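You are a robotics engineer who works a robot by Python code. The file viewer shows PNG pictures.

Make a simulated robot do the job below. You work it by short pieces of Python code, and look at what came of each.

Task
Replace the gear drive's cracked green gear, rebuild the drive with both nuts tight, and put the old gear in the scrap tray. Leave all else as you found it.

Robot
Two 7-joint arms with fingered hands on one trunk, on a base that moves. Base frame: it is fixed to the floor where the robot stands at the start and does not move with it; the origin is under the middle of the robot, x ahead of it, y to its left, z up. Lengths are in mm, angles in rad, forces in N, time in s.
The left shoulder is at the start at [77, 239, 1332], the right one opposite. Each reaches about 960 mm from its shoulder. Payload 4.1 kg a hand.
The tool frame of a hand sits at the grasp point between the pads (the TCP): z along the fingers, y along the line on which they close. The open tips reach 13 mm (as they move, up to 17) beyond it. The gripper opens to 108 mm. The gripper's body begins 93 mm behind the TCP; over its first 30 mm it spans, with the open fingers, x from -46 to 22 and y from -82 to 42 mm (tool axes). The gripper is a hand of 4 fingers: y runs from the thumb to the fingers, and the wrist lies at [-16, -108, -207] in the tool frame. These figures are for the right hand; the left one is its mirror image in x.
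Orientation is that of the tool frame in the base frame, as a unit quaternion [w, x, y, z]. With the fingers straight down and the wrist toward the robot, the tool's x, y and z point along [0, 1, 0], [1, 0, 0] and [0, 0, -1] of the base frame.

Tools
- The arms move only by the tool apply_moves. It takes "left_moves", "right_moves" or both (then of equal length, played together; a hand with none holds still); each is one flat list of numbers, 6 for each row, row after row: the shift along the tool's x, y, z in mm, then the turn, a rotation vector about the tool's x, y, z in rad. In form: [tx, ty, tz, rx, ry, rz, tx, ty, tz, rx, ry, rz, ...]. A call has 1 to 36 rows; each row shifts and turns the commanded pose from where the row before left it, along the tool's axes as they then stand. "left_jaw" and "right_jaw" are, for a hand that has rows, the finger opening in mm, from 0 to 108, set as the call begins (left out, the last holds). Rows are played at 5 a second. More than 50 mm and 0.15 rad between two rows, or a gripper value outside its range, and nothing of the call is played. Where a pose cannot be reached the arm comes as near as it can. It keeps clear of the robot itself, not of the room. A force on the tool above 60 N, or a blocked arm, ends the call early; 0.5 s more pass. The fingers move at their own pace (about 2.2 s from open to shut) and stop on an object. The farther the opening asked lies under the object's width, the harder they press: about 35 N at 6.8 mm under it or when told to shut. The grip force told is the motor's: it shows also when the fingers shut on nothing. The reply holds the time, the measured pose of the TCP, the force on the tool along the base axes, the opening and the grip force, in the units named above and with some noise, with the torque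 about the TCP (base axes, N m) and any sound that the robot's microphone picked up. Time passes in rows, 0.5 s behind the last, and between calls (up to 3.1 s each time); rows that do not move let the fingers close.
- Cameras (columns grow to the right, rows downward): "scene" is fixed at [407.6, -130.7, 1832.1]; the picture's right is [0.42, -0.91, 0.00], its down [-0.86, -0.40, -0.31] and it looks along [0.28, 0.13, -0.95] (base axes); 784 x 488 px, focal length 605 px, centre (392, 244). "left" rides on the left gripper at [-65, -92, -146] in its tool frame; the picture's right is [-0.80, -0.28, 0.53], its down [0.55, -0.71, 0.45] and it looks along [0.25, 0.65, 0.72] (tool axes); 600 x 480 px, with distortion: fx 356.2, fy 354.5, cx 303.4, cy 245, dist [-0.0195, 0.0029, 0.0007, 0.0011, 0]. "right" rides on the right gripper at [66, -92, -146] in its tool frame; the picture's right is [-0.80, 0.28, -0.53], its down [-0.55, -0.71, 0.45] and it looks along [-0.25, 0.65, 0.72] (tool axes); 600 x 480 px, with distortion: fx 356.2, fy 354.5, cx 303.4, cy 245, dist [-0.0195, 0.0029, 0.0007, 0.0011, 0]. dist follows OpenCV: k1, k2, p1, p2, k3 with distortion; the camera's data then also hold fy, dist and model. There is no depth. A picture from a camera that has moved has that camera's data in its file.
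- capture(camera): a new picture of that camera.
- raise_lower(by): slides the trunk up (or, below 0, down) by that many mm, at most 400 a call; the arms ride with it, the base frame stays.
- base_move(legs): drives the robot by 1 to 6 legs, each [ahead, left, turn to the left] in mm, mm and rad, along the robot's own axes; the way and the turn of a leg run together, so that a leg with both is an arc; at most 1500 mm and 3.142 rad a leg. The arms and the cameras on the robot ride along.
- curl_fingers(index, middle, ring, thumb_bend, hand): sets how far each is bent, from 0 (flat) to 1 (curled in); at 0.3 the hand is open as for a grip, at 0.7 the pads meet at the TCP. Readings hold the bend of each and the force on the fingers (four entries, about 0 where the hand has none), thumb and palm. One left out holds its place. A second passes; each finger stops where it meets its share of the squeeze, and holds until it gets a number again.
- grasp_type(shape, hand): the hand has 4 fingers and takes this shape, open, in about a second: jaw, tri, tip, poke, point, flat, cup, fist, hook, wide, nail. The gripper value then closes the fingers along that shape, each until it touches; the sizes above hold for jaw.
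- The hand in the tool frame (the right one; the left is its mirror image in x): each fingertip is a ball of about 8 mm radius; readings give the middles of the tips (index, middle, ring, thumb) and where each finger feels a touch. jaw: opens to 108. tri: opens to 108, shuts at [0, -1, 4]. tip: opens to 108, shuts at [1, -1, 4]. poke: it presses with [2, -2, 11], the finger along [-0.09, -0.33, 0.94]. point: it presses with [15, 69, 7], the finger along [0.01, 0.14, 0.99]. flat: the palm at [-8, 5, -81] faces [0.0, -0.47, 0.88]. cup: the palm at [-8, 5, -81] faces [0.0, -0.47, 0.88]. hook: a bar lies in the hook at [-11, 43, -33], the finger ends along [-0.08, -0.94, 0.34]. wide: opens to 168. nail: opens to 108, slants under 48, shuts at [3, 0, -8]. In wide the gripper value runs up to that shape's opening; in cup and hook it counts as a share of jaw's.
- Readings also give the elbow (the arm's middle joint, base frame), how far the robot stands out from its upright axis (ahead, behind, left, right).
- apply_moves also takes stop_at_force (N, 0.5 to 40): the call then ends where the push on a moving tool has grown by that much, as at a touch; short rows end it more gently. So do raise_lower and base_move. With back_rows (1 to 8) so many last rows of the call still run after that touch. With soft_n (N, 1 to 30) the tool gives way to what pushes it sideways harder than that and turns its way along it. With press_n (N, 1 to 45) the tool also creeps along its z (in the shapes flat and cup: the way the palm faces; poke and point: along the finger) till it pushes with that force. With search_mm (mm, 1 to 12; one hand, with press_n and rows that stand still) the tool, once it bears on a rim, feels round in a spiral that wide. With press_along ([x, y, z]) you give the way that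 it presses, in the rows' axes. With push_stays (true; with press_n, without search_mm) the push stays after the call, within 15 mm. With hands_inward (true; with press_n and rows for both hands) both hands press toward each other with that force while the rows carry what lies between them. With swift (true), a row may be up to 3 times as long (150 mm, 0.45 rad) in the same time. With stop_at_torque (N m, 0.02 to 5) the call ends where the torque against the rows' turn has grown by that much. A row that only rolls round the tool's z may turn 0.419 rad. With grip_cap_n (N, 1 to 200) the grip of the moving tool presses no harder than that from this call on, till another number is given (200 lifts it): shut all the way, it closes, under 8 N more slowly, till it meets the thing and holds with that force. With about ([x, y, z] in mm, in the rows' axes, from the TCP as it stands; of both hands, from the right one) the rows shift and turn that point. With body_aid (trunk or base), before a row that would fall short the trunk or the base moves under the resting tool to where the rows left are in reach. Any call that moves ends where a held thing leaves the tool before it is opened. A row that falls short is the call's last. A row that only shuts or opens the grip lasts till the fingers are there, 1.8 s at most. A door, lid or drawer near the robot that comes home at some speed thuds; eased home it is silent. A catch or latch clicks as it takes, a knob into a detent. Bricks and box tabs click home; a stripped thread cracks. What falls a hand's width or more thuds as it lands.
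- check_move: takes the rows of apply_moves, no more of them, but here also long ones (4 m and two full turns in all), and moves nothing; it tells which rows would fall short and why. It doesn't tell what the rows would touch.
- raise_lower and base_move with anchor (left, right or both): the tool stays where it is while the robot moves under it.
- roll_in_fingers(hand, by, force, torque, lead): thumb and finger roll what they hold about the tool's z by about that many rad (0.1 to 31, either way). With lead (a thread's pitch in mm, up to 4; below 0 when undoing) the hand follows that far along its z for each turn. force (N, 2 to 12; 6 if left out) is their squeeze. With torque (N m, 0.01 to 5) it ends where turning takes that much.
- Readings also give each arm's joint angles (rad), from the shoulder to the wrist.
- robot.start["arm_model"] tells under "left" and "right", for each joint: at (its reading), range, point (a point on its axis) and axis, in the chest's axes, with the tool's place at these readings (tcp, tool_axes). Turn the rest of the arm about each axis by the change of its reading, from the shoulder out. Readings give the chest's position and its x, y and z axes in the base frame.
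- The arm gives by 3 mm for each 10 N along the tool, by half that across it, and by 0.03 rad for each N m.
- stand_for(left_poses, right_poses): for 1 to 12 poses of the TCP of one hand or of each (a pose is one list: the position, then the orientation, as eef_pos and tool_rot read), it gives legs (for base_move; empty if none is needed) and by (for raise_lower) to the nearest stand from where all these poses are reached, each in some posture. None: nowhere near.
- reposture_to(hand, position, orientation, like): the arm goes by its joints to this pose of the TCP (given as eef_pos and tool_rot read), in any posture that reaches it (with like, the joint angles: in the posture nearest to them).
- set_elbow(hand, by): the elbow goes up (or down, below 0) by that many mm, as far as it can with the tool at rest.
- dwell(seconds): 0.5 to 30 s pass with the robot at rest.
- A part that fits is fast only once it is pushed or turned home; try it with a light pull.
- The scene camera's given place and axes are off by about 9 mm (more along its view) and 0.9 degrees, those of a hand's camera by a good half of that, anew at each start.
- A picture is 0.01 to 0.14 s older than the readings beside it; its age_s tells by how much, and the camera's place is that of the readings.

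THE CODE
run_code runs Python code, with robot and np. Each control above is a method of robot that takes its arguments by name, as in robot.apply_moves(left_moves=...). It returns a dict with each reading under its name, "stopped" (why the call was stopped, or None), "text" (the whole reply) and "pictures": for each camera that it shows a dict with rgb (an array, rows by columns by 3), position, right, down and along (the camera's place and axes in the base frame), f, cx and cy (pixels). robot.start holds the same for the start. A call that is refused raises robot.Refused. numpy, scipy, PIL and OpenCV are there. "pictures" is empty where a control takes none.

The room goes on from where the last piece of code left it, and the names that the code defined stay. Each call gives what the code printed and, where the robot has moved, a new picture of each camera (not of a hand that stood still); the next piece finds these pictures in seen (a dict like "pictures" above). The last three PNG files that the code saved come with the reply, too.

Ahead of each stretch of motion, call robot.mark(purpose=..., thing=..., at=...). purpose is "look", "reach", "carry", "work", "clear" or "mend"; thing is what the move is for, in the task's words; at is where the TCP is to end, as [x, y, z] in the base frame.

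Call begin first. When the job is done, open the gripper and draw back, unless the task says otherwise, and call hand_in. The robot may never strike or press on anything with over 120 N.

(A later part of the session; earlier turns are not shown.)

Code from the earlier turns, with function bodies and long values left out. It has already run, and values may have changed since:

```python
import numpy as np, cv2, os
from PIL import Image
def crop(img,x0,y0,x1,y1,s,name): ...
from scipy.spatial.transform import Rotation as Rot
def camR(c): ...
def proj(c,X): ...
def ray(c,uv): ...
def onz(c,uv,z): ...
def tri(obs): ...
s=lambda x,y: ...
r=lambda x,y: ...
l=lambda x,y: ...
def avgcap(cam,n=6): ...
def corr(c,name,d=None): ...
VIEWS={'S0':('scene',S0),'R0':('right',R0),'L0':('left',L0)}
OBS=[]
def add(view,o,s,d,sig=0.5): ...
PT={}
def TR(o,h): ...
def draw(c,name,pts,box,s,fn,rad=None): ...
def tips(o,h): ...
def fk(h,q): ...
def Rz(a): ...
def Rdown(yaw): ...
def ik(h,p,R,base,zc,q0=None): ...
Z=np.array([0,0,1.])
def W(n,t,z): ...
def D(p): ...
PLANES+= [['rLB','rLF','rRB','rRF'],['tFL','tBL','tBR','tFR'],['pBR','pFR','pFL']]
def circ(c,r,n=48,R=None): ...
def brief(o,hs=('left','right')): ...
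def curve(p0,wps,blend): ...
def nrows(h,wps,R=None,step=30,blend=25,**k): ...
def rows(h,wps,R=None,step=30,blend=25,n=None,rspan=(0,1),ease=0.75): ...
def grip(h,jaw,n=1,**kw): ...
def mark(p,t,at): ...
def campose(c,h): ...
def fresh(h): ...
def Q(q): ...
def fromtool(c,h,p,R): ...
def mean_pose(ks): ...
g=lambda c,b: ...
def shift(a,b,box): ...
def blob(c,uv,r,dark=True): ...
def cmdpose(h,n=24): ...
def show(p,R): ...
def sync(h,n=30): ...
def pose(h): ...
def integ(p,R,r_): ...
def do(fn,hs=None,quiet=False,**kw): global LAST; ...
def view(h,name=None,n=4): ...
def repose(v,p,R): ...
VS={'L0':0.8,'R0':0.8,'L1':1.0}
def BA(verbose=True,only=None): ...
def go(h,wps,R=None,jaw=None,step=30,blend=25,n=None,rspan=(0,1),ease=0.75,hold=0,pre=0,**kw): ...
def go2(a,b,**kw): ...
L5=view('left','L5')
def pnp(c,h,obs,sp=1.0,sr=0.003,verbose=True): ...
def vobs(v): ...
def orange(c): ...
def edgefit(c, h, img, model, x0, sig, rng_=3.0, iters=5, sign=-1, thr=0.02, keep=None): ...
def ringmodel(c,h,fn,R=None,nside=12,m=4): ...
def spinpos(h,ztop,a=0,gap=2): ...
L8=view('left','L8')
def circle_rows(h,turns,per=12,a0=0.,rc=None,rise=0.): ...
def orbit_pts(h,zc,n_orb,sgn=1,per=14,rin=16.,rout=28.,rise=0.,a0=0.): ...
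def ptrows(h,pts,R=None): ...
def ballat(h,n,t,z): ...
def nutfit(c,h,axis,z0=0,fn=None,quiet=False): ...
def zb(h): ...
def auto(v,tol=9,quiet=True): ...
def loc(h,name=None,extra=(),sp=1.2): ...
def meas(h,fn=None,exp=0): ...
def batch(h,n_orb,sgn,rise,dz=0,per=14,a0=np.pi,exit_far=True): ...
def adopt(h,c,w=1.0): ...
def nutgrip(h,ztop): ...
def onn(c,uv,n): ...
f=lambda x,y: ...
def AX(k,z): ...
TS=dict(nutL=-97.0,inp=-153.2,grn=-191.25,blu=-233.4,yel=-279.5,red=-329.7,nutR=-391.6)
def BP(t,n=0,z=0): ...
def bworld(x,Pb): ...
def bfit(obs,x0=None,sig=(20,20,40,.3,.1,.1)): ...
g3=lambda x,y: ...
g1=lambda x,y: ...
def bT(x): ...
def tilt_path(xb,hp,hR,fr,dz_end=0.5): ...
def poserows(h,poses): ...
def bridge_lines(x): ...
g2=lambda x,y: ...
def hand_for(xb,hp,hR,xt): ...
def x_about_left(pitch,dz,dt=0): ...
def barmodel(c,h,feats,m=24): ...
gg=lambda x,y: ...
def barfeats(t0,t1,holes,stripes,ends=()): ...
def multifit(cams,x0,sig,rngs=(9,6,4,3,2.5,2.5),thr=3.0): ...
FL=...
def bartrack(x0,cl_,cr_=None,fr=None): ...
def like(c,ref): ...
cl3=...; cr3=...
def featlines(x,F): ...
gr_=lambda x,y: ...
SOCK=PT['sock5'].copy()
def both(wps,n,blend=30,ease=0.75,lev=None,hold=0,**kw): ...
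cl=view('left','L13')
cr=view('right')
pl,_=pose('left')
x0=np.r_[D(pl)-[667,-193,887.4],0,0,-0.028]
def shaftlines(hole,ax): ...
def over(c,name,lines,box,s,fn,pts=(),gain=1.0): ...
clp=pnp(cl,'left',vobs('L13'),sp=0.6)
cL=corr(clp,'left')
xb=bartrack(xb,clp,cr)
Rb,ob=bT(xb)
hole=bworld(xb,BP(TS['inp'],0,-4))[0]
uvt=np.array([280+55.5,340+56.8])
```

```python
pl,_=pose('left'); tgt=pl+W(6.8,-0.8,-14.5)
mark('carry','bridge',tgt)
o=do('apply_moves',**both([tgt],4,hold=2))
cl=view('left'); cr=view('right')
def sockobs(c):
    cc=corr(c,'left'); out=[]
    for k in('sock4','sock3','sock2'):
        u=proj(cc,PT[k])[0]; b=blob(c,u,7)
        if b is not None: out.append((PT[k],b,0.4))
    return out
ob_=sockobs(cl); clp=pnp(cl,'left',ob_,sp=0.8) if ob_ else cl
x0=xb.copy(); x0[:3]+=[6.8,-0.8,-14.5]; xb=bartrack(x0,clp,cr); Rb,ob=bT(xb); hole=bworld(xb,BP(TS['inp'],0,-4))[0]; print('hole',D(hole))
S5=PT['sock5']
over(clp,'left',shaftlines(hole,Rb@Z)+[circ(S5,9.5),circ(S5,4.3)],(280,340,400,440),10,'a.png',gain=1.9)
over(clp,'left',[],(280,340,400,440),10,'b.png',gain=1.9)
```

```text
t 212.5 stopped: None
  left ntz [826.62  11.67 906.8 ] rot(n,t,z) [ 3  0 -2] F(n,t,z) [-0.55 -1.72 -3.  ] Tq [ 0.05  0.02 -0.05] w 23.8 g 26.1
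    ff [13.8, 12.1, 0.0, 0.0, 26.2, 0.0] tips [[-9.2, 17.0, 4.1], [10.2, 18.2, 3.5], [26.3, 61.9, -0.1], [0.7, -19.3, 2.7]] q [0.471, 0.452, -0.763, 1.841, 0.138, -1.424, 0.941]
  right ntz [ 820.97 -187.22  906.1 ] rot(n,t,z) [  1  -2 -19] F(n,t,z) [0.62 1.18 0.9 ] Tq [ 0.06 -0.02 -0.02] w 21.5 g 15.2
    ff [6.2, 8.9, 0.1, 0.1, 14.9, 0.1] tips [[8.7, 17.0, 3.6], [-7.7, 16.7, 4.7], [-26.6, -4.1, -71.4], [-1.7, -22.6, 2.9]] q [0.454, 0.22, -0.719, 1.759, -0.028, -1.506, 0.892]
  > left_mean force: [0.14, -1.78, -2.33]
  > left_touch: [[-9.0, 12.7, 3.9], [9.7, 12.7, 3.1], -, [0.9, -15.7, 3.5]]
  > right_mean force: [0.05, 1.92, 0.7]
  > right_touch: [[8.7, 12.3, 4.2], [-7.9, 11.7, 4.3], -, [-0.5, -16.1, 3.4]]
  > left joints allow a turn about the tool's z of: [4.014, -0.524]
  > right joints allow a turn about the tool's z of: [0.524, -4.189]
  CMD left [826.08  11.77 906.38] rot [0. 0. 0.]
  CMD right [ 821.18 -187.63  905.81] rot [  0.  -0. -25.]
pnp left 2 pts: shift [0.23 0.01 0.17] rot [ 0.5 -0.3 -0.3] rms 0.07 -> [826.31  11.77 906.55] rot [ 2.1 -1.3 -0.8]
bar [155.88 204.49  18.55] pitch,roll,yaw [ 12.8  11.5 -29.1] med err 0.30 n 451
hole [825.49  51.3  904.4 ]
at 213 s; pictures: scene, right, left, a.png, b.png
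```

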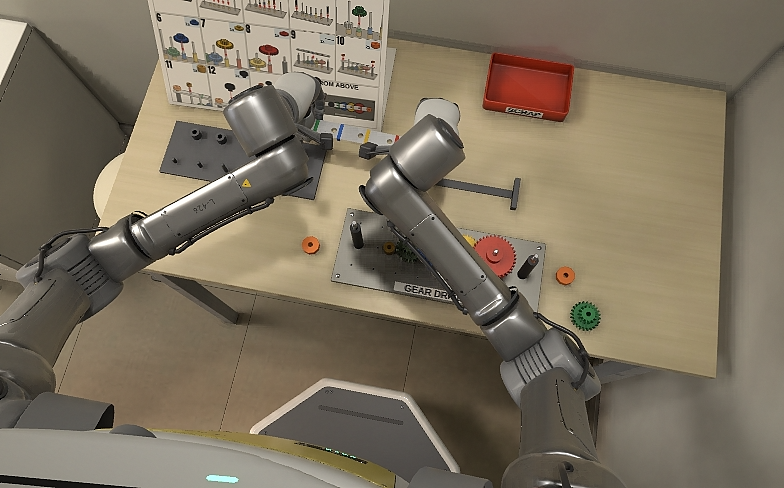

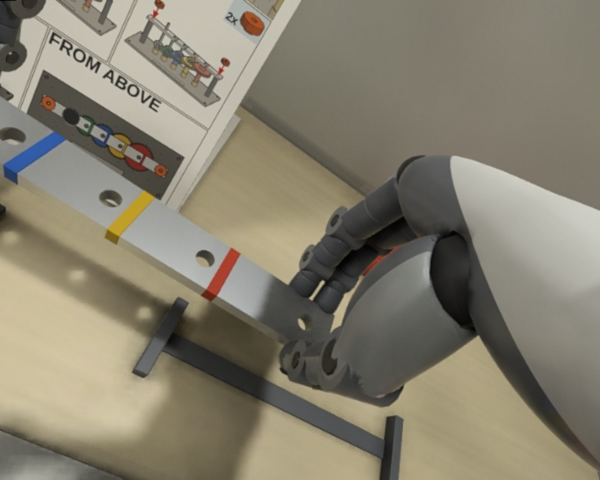

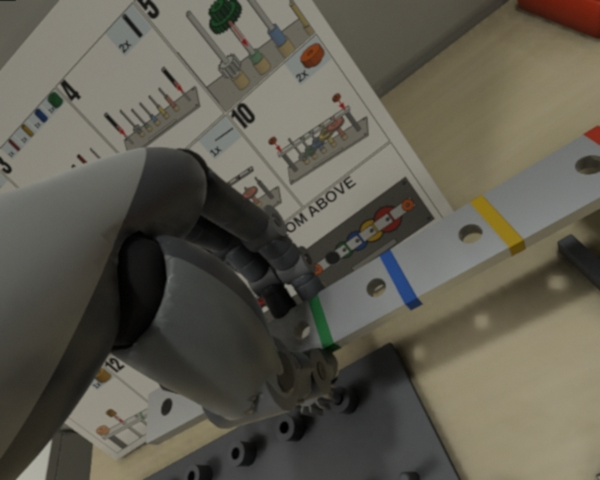

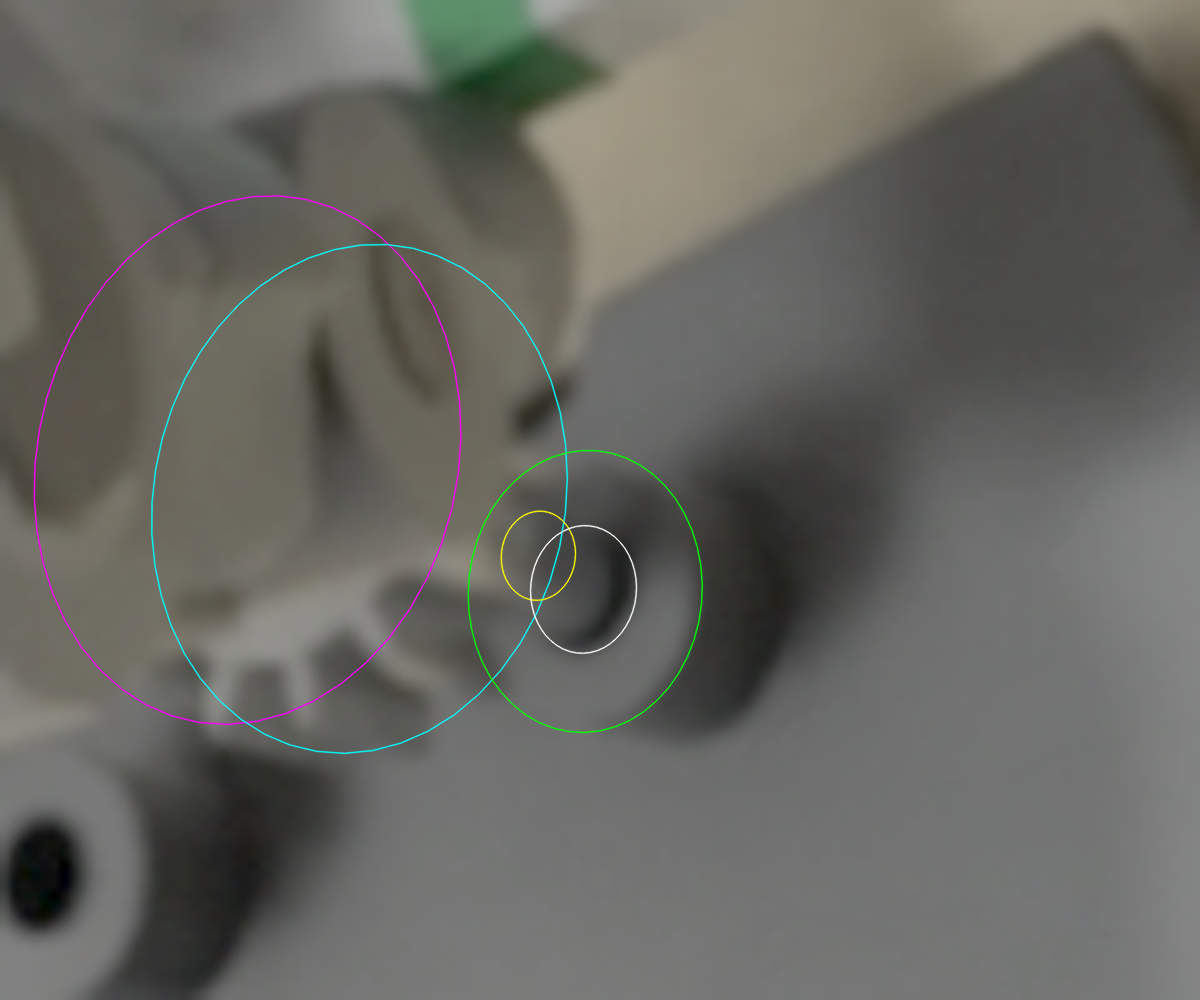

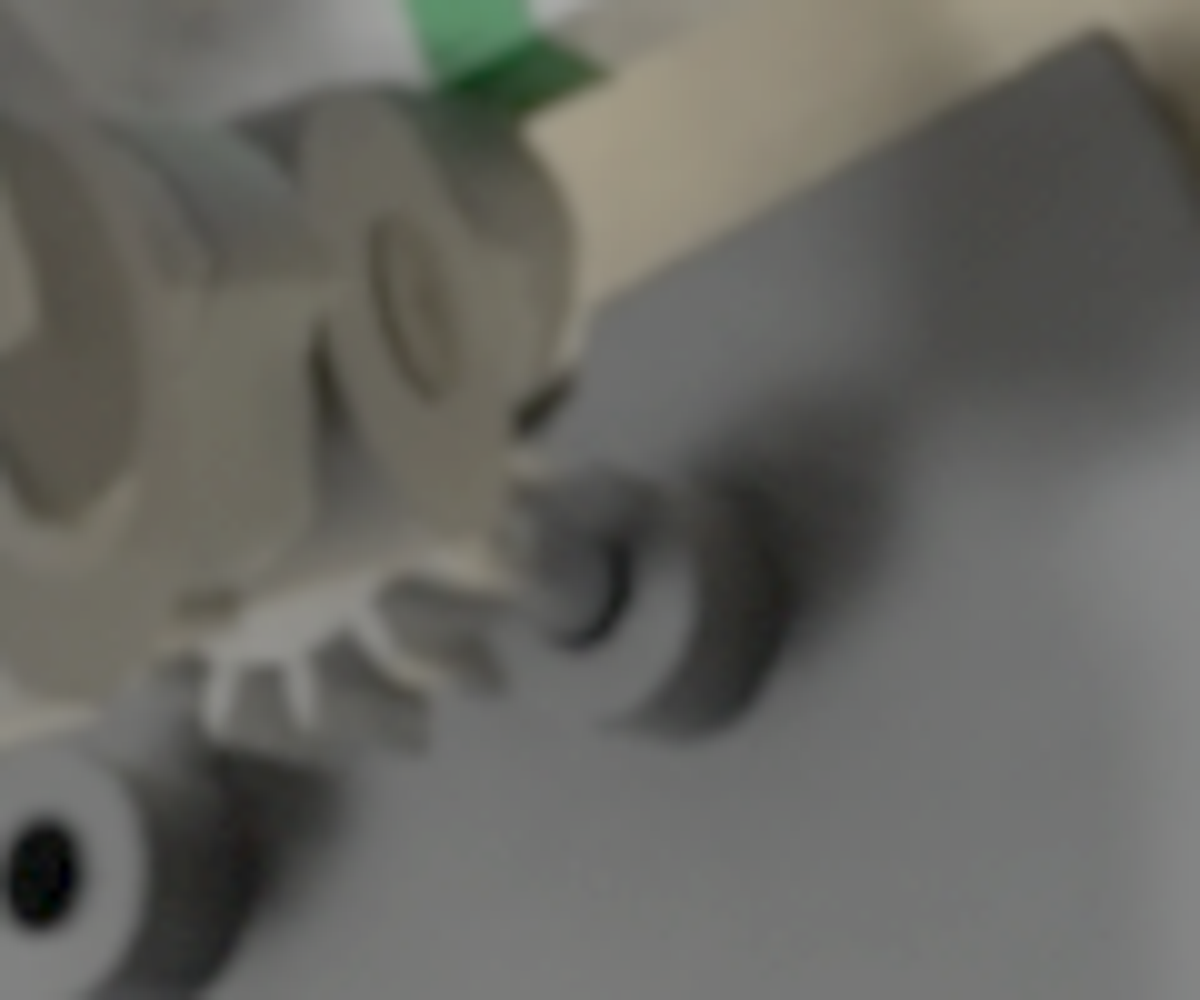

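```python
pl,_=pose('left'); tgt=pl+W(-2,0.5,-13)
mark('carry','bridge',tgt)
o=do('apply_moves',**both([pl-8*Z,tgt],5,blend=2,ease=0.3,hold=2))
cl=view('left'); cr=view('right')
ob_=sockobs(cl); clp=pnp(cl,'left',ob_,sp=0.8) if ob_ else cl
x0=xb.copy(); x0[:3]+=[-2,0.5,-13]; xb=bartrack(x0,clp,cr); Rb,ob=bT(xb); hole=bworld(xb,BP(TS['inp'],0,-4))[0]; print('hole',D(hole))
over(clp,'left',shaftlines(hole,Rb@Z)+[circ(S5,9.5),circ(S5,4.3)],(280,340,400,440),10,'a.png',gain=1.9)
```

```text
t 214.4 stopped: None
  left ntz [824.16  11.39 894.3 ] rot(n,t,z) [3 0 0] F(n,t,z) [ 0.49 -1.68 -2.4 ] Tq [ 0.05  0.01 -0.04] w 23.8 g 26.2
    ff [14.0, 12.3, 0.0, 0.0, 26.1, 0.0] tips [[-9.2, 17.0, 4.1], [10.2, 18.2, 3.5], [26.3, 61.9, -0.1], [0.7, -19.3, 2.7]] q [0.456, 0.447, -0.771, 1.82, 0.122, -1.395, 0.942]
  right ntz [ 820.11 -186.58  893.5 ] rot(n,t,z) [  1  -2 -19] F(n,t,z) [-0.2  1.6  2.1] Tq [ 0.05 -0.03  0.07] w 21.9 g 15.7
    ff [6.2, 8.9, 0.1, 0.0, 15.0, 0.1] tips [[8.7, 17.0, 3.6], [-10.0, 16.7, 4.3], [-26.6, -4.1, -71.4], [-1.7, -22.6, 2.9]] q [0.44, 0.218, -0.73, 1.737, -0.04, -1.473, 0.897]
  > left_mean force: [0.3, -1.39, -2.68]
  > left_touch: [[-9.5, 11.7, 2.9], [9.6, 13.5, 2.7], -, [0.8, -15.7, 2.7]]
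  > right_mean force: [-0.13, 1.64, 0.75]
  > right_touch: [[9.4, 12.0, 4.0], [-10.0, 12.1, 3.9], -, [-0.6, -16.5, 3.8]]
  > left joints allow a turn about the tool's z of: [4.014, -0.524]
  > right joints allow a turn about the tool's z of: [0.524, -4.189]
  CMD left [824.08  12.27 893.38] rot [0. 0. 0.]
  CMD right [ 819.18 -187.13  892.81] rot [  0.  -0. -25.]
pnp left 2 pts: shift [ 0.46 -0.    0.3 ] rot [ 0.7 -0.6 -0.5] rms 0.10 -> [824.54  12.26 893.68] rot [ 1.7 -1.9 -0.5]
bar [154.38 204.73   5.2 ] pitch,roll,yaw [ 17.5   4.5 -26.4] med err 0.30 n 447
hole [823.77  51.56 891.49]
at 214 s; pictures: scene, right, left, a.png
```

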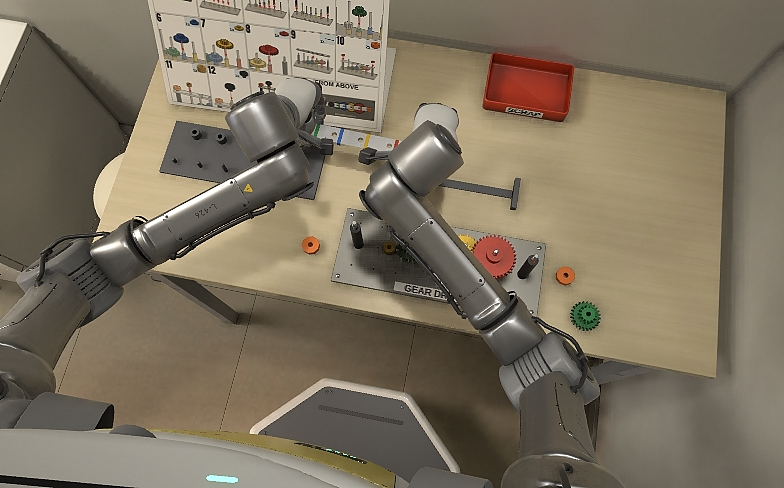

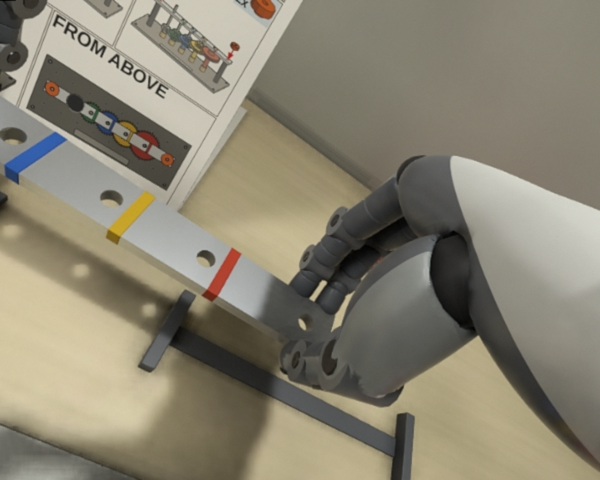

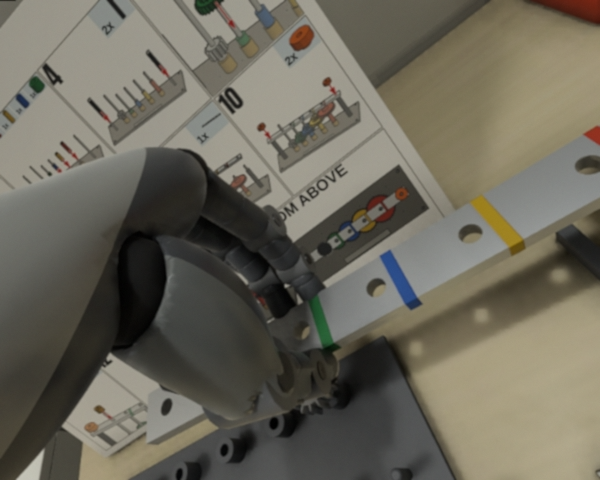

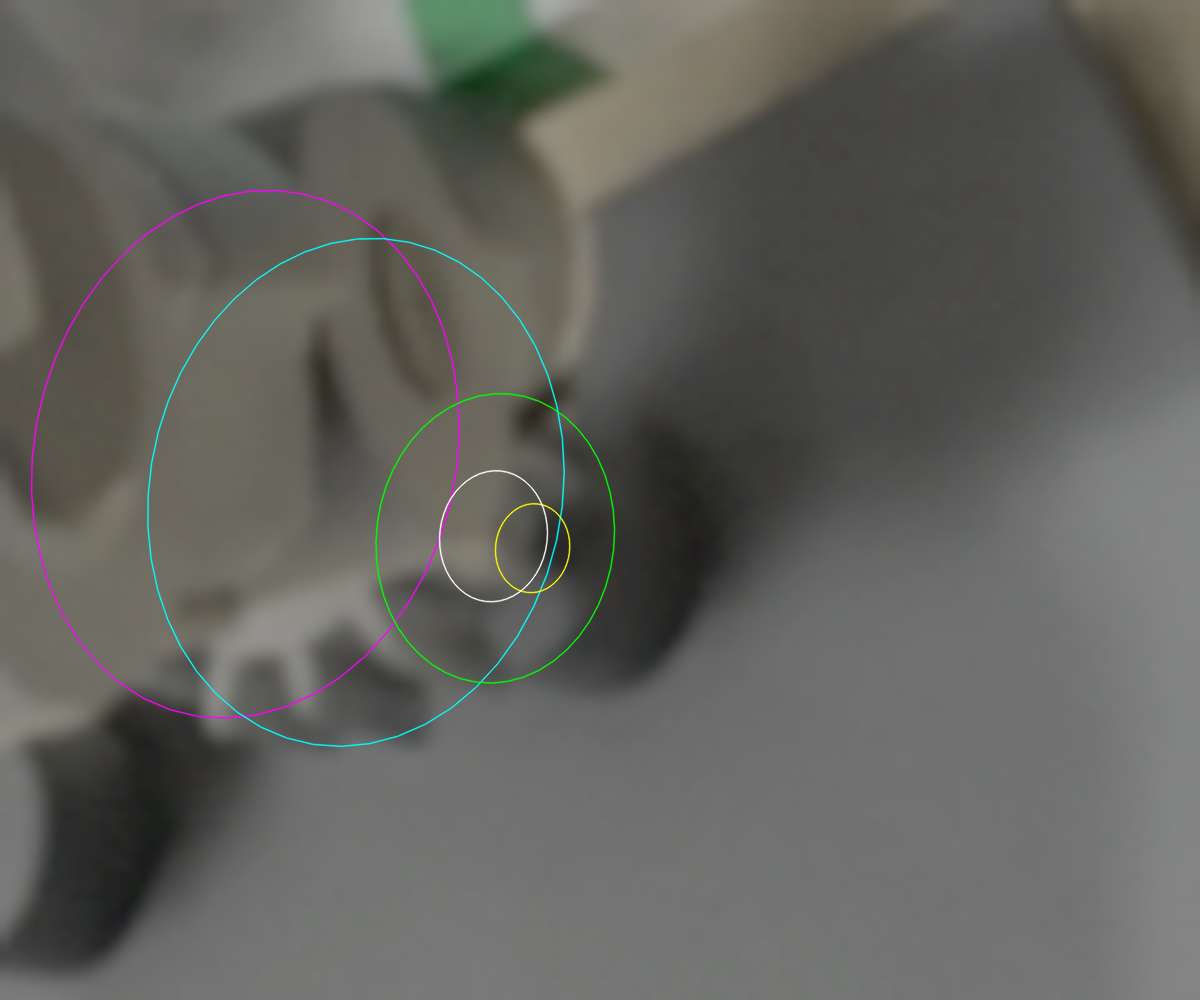

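```python
pl,_=pose('left'); pr,_=pose('right')
dl=[W(-.3,0,-3),W(-.7,0,-7),W(-1.1,0,-10.5),W(-1.3,0,-13),W(-1.3,-.5,-14),W(-1.3,-1,-15),W(-1.3,-1.5,-16),W(-1.3,-2,-16.5)]
dr=[d+e for d,e in zip(dl,[0*Z]*4+[W(0,0.1,-4),W(0,0.2,-8),W(0,0.4,-12),W(0,0.6,-15)])]
mark('carry','bridge',pl+dl[-1])
o=do('apply_moves',left_moves=ptrows('left',[pl+d for d in dl])+[0.]*18,right_moves=ptrows('right',[pr+d for d in dr])+[0.]*18,stop_at_force=5)
cl=view('left'); cr=view('right')
ob_=sockobs(cl); clp=pnp(cl,'left',ob_,sp=0.8) if ob_ else cl
x0=xb.copy(); x0[:3]+=[-1.3,-2,-20]; x0[3]+=0.075; xb=bartrack(x0,clp,cr); Rb,ob=bT(xb); hole=bworld(xb,BP(TS['inp'],0,-4))[0]; print('hole',D(hole))
over(clp,'left',shaftlines(W(822.4,52,786+95.7),Z)+[circ(S5,9.5)],(280,340,400,440),10,'a.png',gain=1.9)
over(clp,'left',featlines(xb,FL),(130,100,600,480),2.6,'c.png',gain=1.6)
```

```text
t 217.1 stopped: None
  left ntz [823.19   8.85 878.1 ] rot(n,t,z) [ 6 -1 -2] F(n,t,z) [ 0.4  -2.79 -0.6 ] Tq [ 0.08  0.03 -0.08] w 23.6 g 26.8
    ff [13.6, 13.0, 0.1, 0.1, 26.5, 0.0] tips [[-9.2, 17.0, 4.1], [10.2, 18.2, 3.5], [26.3, 61.9, -0.1], [0.7, -19.3, 2.7]] q [0.44, 0.436, -0.784, 1.787, 0.099, -1.358, 0.948]
  right ntz [ 818.1  -187.92  861.8 ] rot(n,t,z) [  2   1 -19] F(n,t,z) [0.59 3.05 0.6 ] Tq [0.07 0.   0.06] w 21.9 g 15.3
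    ff [6.3, 8.6, 0.1, 0.0, 14.9, 0.0] tips [[8.7, 17.0, 3.6], [-10.0, 16.7, 4.3], [-26.6, -4.1, -71.4], [-1.7, -22.6, 2.9]] q [0.408, 0.215, -0.745, 1.674, -0.065, -1.391, 0.913]
  > left_mean force: [0.52, -2.67, -1.73]
  > left_touch: [[-9.7, 13.2, 3.8], [10.5, 12.9, 2.9], -, [1.0, -14.6, 2.5]]
  > right_mean force: [-0.14, 2.21, 1.03]
  > right_touch: [[8.8, 11.8, 3.8], [-9.9, 11.4, 3.5], -, [-0.7, -16.5, 2.7]]
  > left joints allow a turn about the tool's z of: [4.014, -0.524]
  > right joints allow a turn about the tool's z of: [0.524, -4.014]
  CMD left [822.94  10.42 876.88] rot [0. 0. 0.]
  CMD right [ 818.04 -188.69  861.52] rot [  0.  -0. -25.]
pnp left 2 pts: shift [ 0.96 -0.26  0.6 ] rot [ 0.7 -0.8  1.5] rms 1.38 -> [823.9   10.16 877.49] rot [ 3.1 -2.3  0.3]
bar [153.41 202.55 -14.45] pitch,roll,yaw [ 92.    2.1 -27.9] med err 0.30 n 449
hole [822.95  49.3  878.63]
at 217 s; pictures: scene, right, left, a.png, c.png
```

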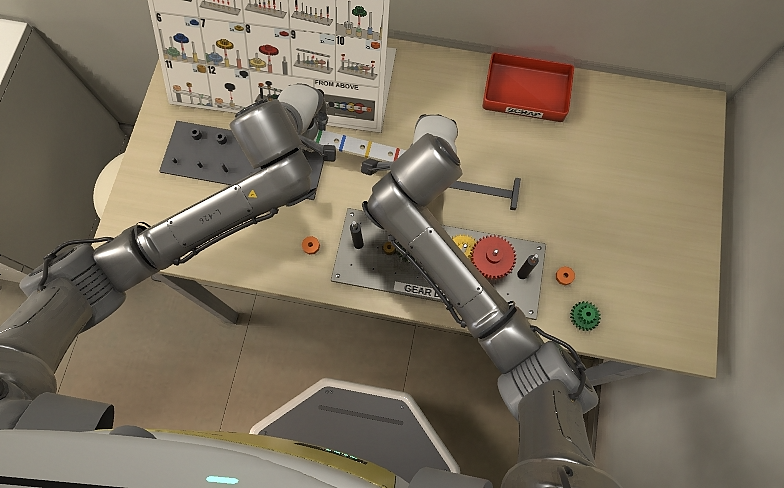

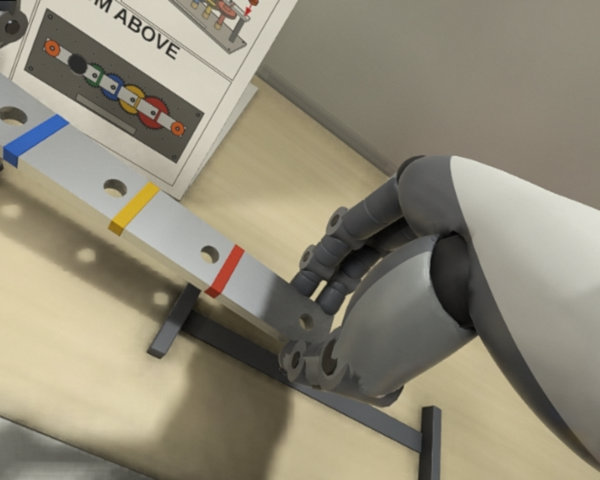

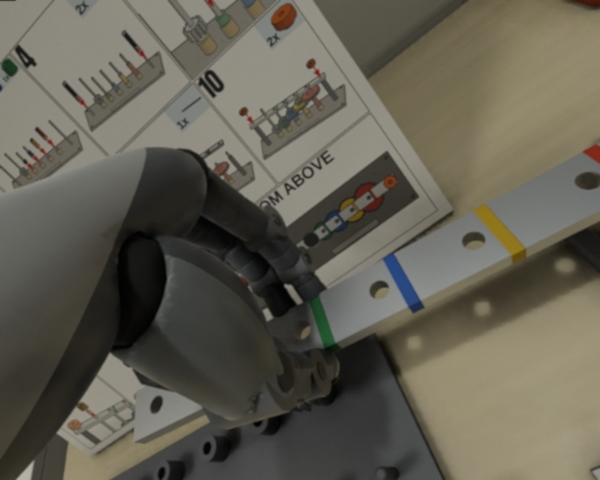

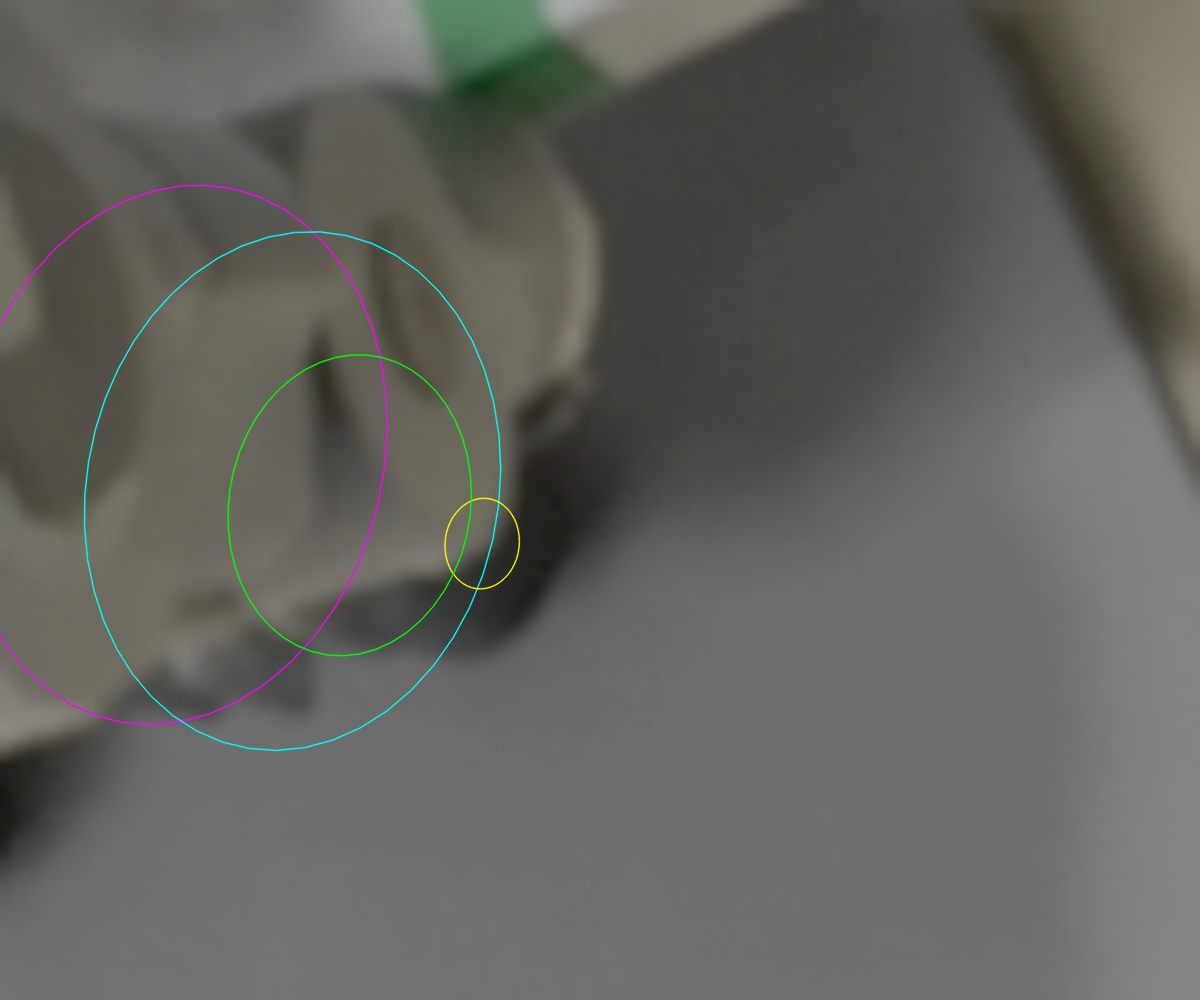

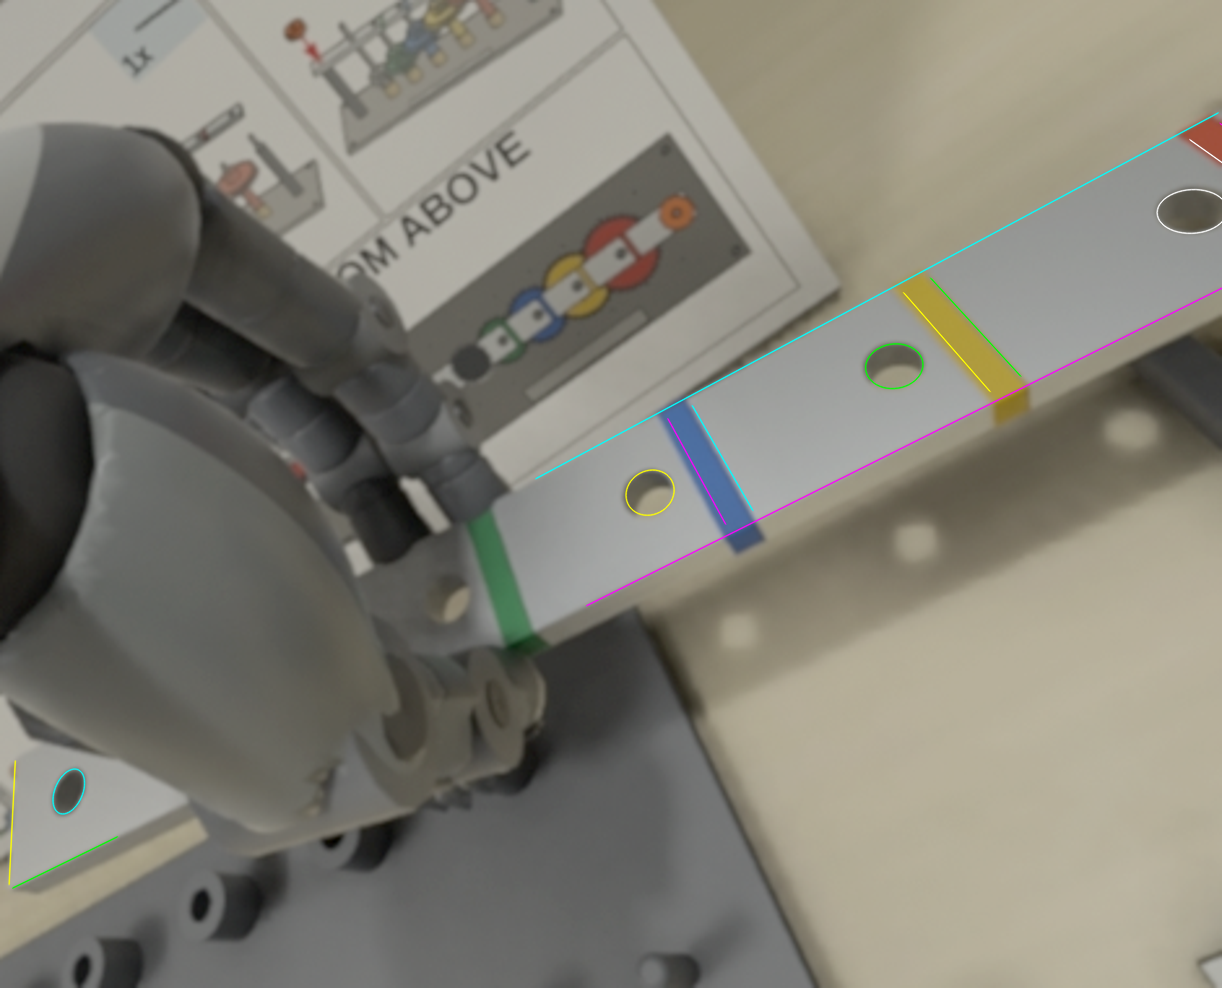

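```python
PARK={h:pose(h) for h in('left','right')}
mark('clear','bridge',pose('left')[0])
o=do('apply_moves',left_moves=[0.]*24,right_moves=[0.]*24,left_jaw=56,right_jaw=56)
cl=like(view('left'),clp); cr=view('right')
over(cl,'left',featlines(xb,FL),(130,100,600,480),2.6,'c.png',gain=1.6)
```

```text
t 219.3 stopped: None
  left ntz [823.21   8.95 878.  ] rot(n,t,z) [3 0 0] F(n,t,z) [ 0.03  0.51 -0.2 ] Tq [-0.01 -0.03 -0.02] w 55.9 g 0.0
    ff [0.0, 0.0, 0.1, 0.1, 0.0, 0.0] tips [[-8.9, 35.5, 3.1], [9.2, 34.9, 3.2], [28.8, 61.7, -0.7], [2.8, -36.1, 3.3]] q [0.44, 0.436, -0.782, 1.787, 0.099, -1.356, 0.949]
  right ntz [ 818.17 -188.45  861.7 ] rot(n,t,z) [  0   0 -19] F(n,t,z) [ 0.21 -0.37 -0.3 ] Tq [0.01 0.03 0.  ] w 55.7 g 0.1
    ff [0.1, 0.0, 0.0, 0.0, 0.0, 0.1] tips [[9.1, 34.7, 3.6], [-8.6, 36.1, 4.0], [-27.3, -7.0, -60.2], [-3.4, -35.9, 3.2]] q [0.41, 0.215, -0.745, 1.674, -0.066, -1.393, 0.913]
  > left_mean force: [0.07, -0.55, -0.53]
  > right_mean force: [-0.14, 0.5, 0.09]
  > left joints allow a turn about the tool's z of: [4.014, -0.524]
  > right joints allow a turn about the tool's z of: [0.524, -4.014]
  CMD left [822.94  10.42 876.88] rot [0. 0. 0.]
  CMD right [ 818.04 -188.69  861.52] rot [  0.  -0. -25.]
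at 219 s; pictures: scene, right, left, c.png
```

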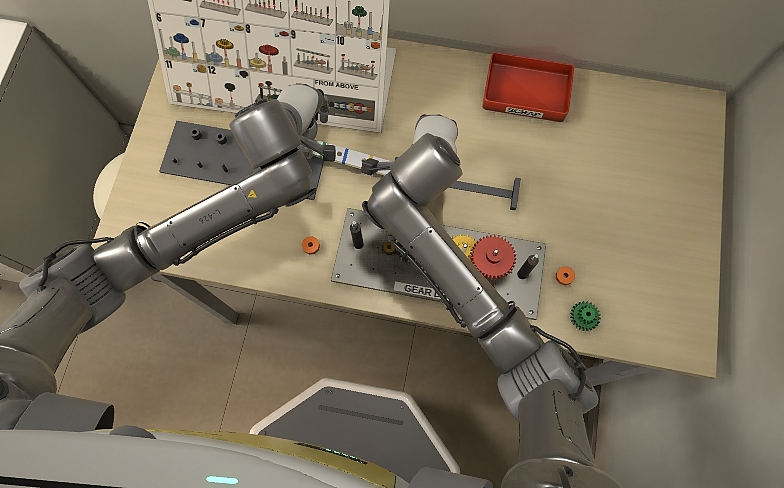

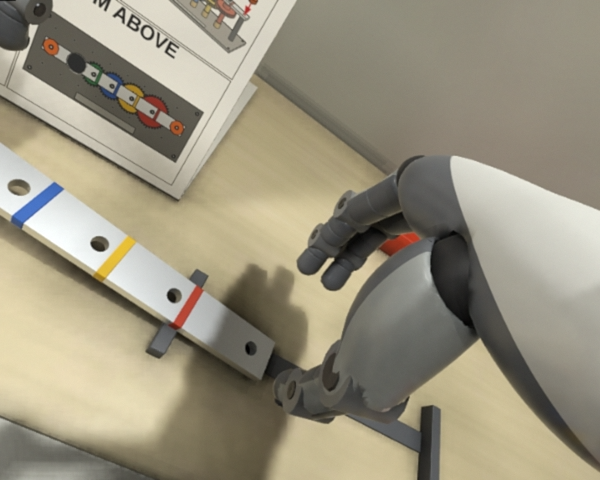

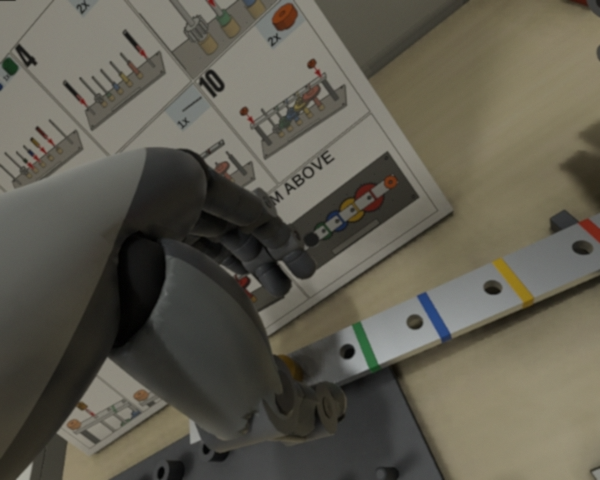

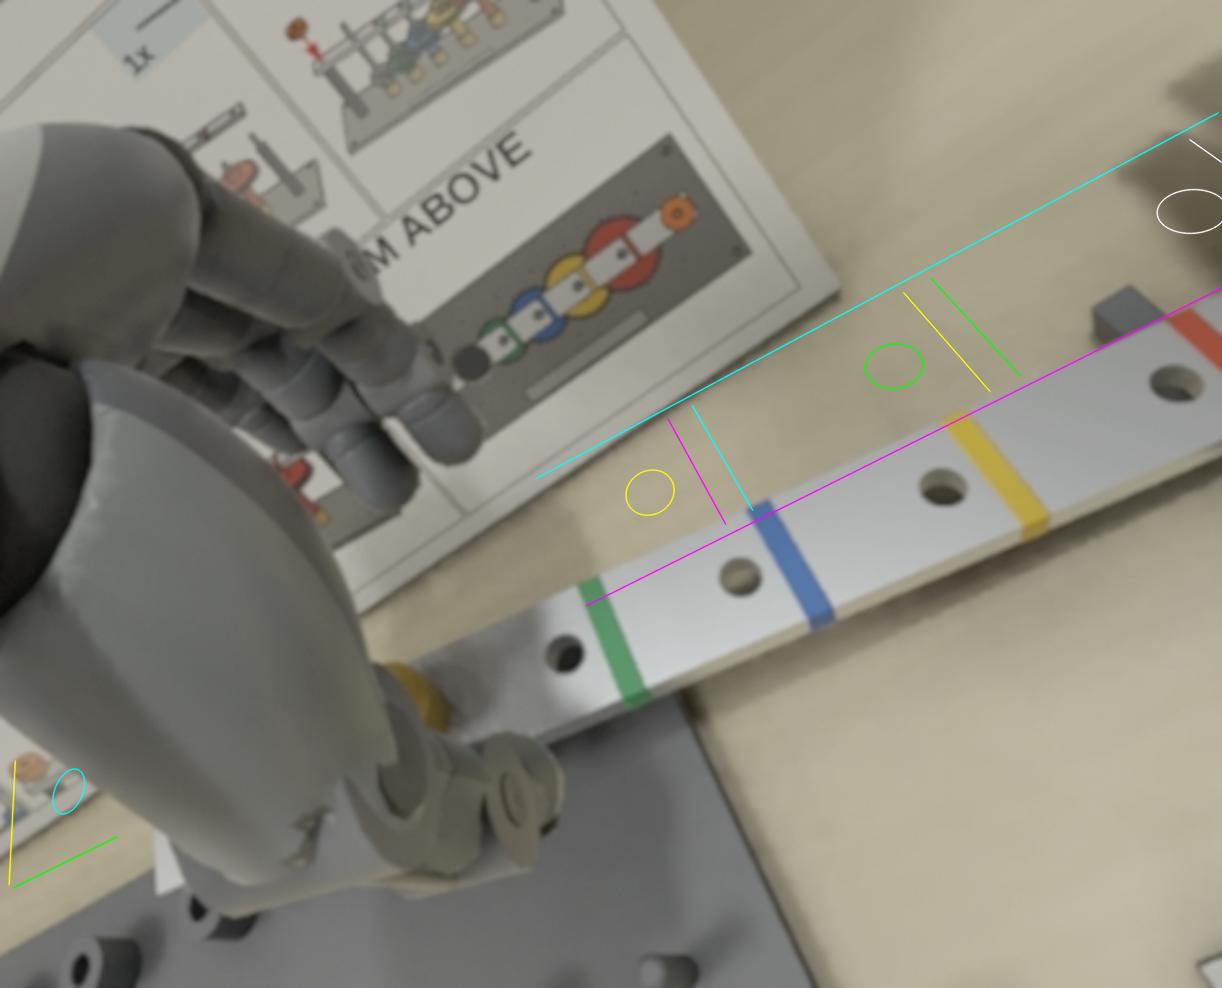

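```python
g4=lambda x,y:np.array([130+x/2.6,100+y/2.6]); cL=corr(cl,'left'); cR=corr(cr,'right')
obs=[(cL,BP(TS['red']),g4(1177,383)),(cL,BP(TS['yel']),g4(943,487)),(cL,BP(TS['blu']),g4(741,577)),(cL,BP(TS['grn']),g4(565,654)),(cL,BP(-81,-14),g4(158,893)),
 (cR,BP(TS['nutR']),np.array([251.5,348.5])),(cR,BP(TS['red']),np.array([174.5,296])),(cR,BP(TS['yel']),np.array([100,244])),(cR,BP(TS['blu']),np.array([19,187.5]))]
x0=xb.copy(); x0[2]-=55; x0[3]=0.15
XPARK=bfit(obs,x0,sig=(20,20,40,.3,.03,.1))
for k in TS: print(k,D(bworld(XPARK,BP(TS[k]))[0]))
GZ=dict(grn=(827,843),blu=(839,855),yel=(851,867),red=(863,877)); GR=dict(grn=26,blu=30,yel=34,red=38)
def gearlines(k,ctr=None):
    c=AX(k,0) if ctr is None else ctr
    return [circ(c+GZ[k][0]*Z,GR[k]),circ(c+GZ[k][1]*Z,12 if k=='red' else 16),circ(c+GZ[k][0]*Z,12),circ(c+GZ[k][1]*Z,4),circ(c+889*Z,4)]
over(cr3,'right',gearlines('red')+gearlines('yel')+gearlines('blu'),(0,170,250,380),5,'a.png',gain=1.2)
over(cl3,'left',gearlines('grn')+gearlines('blu')+gearlines('yel'),(330,230,580,420),5,'b.png',gain=1.7)
over(VIEWS['R5'][1],'right',gearlines('grn')+gearlines('blu')+gearlines('yel'),(70,60,240,260),5.5,'c.png',gain=1.3)
```

```text
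bridge [153.81 202.69 -66.96] [179.9   1.2 -30.8] rms 0.18
nutL [825.33 103.24 848.09]
inp [823.6   47.98 838.04]
grn [822.43  10.56 831.23]
blu [821.14 -30.89 823.69]
yel [819.72 -76.22 815.45]
red [ 818.18 -125.59  806.47]
nutR [ 816.28 -186.46  795.4 ]
at 219 s; pictures: a.png, b.png, c.png
```

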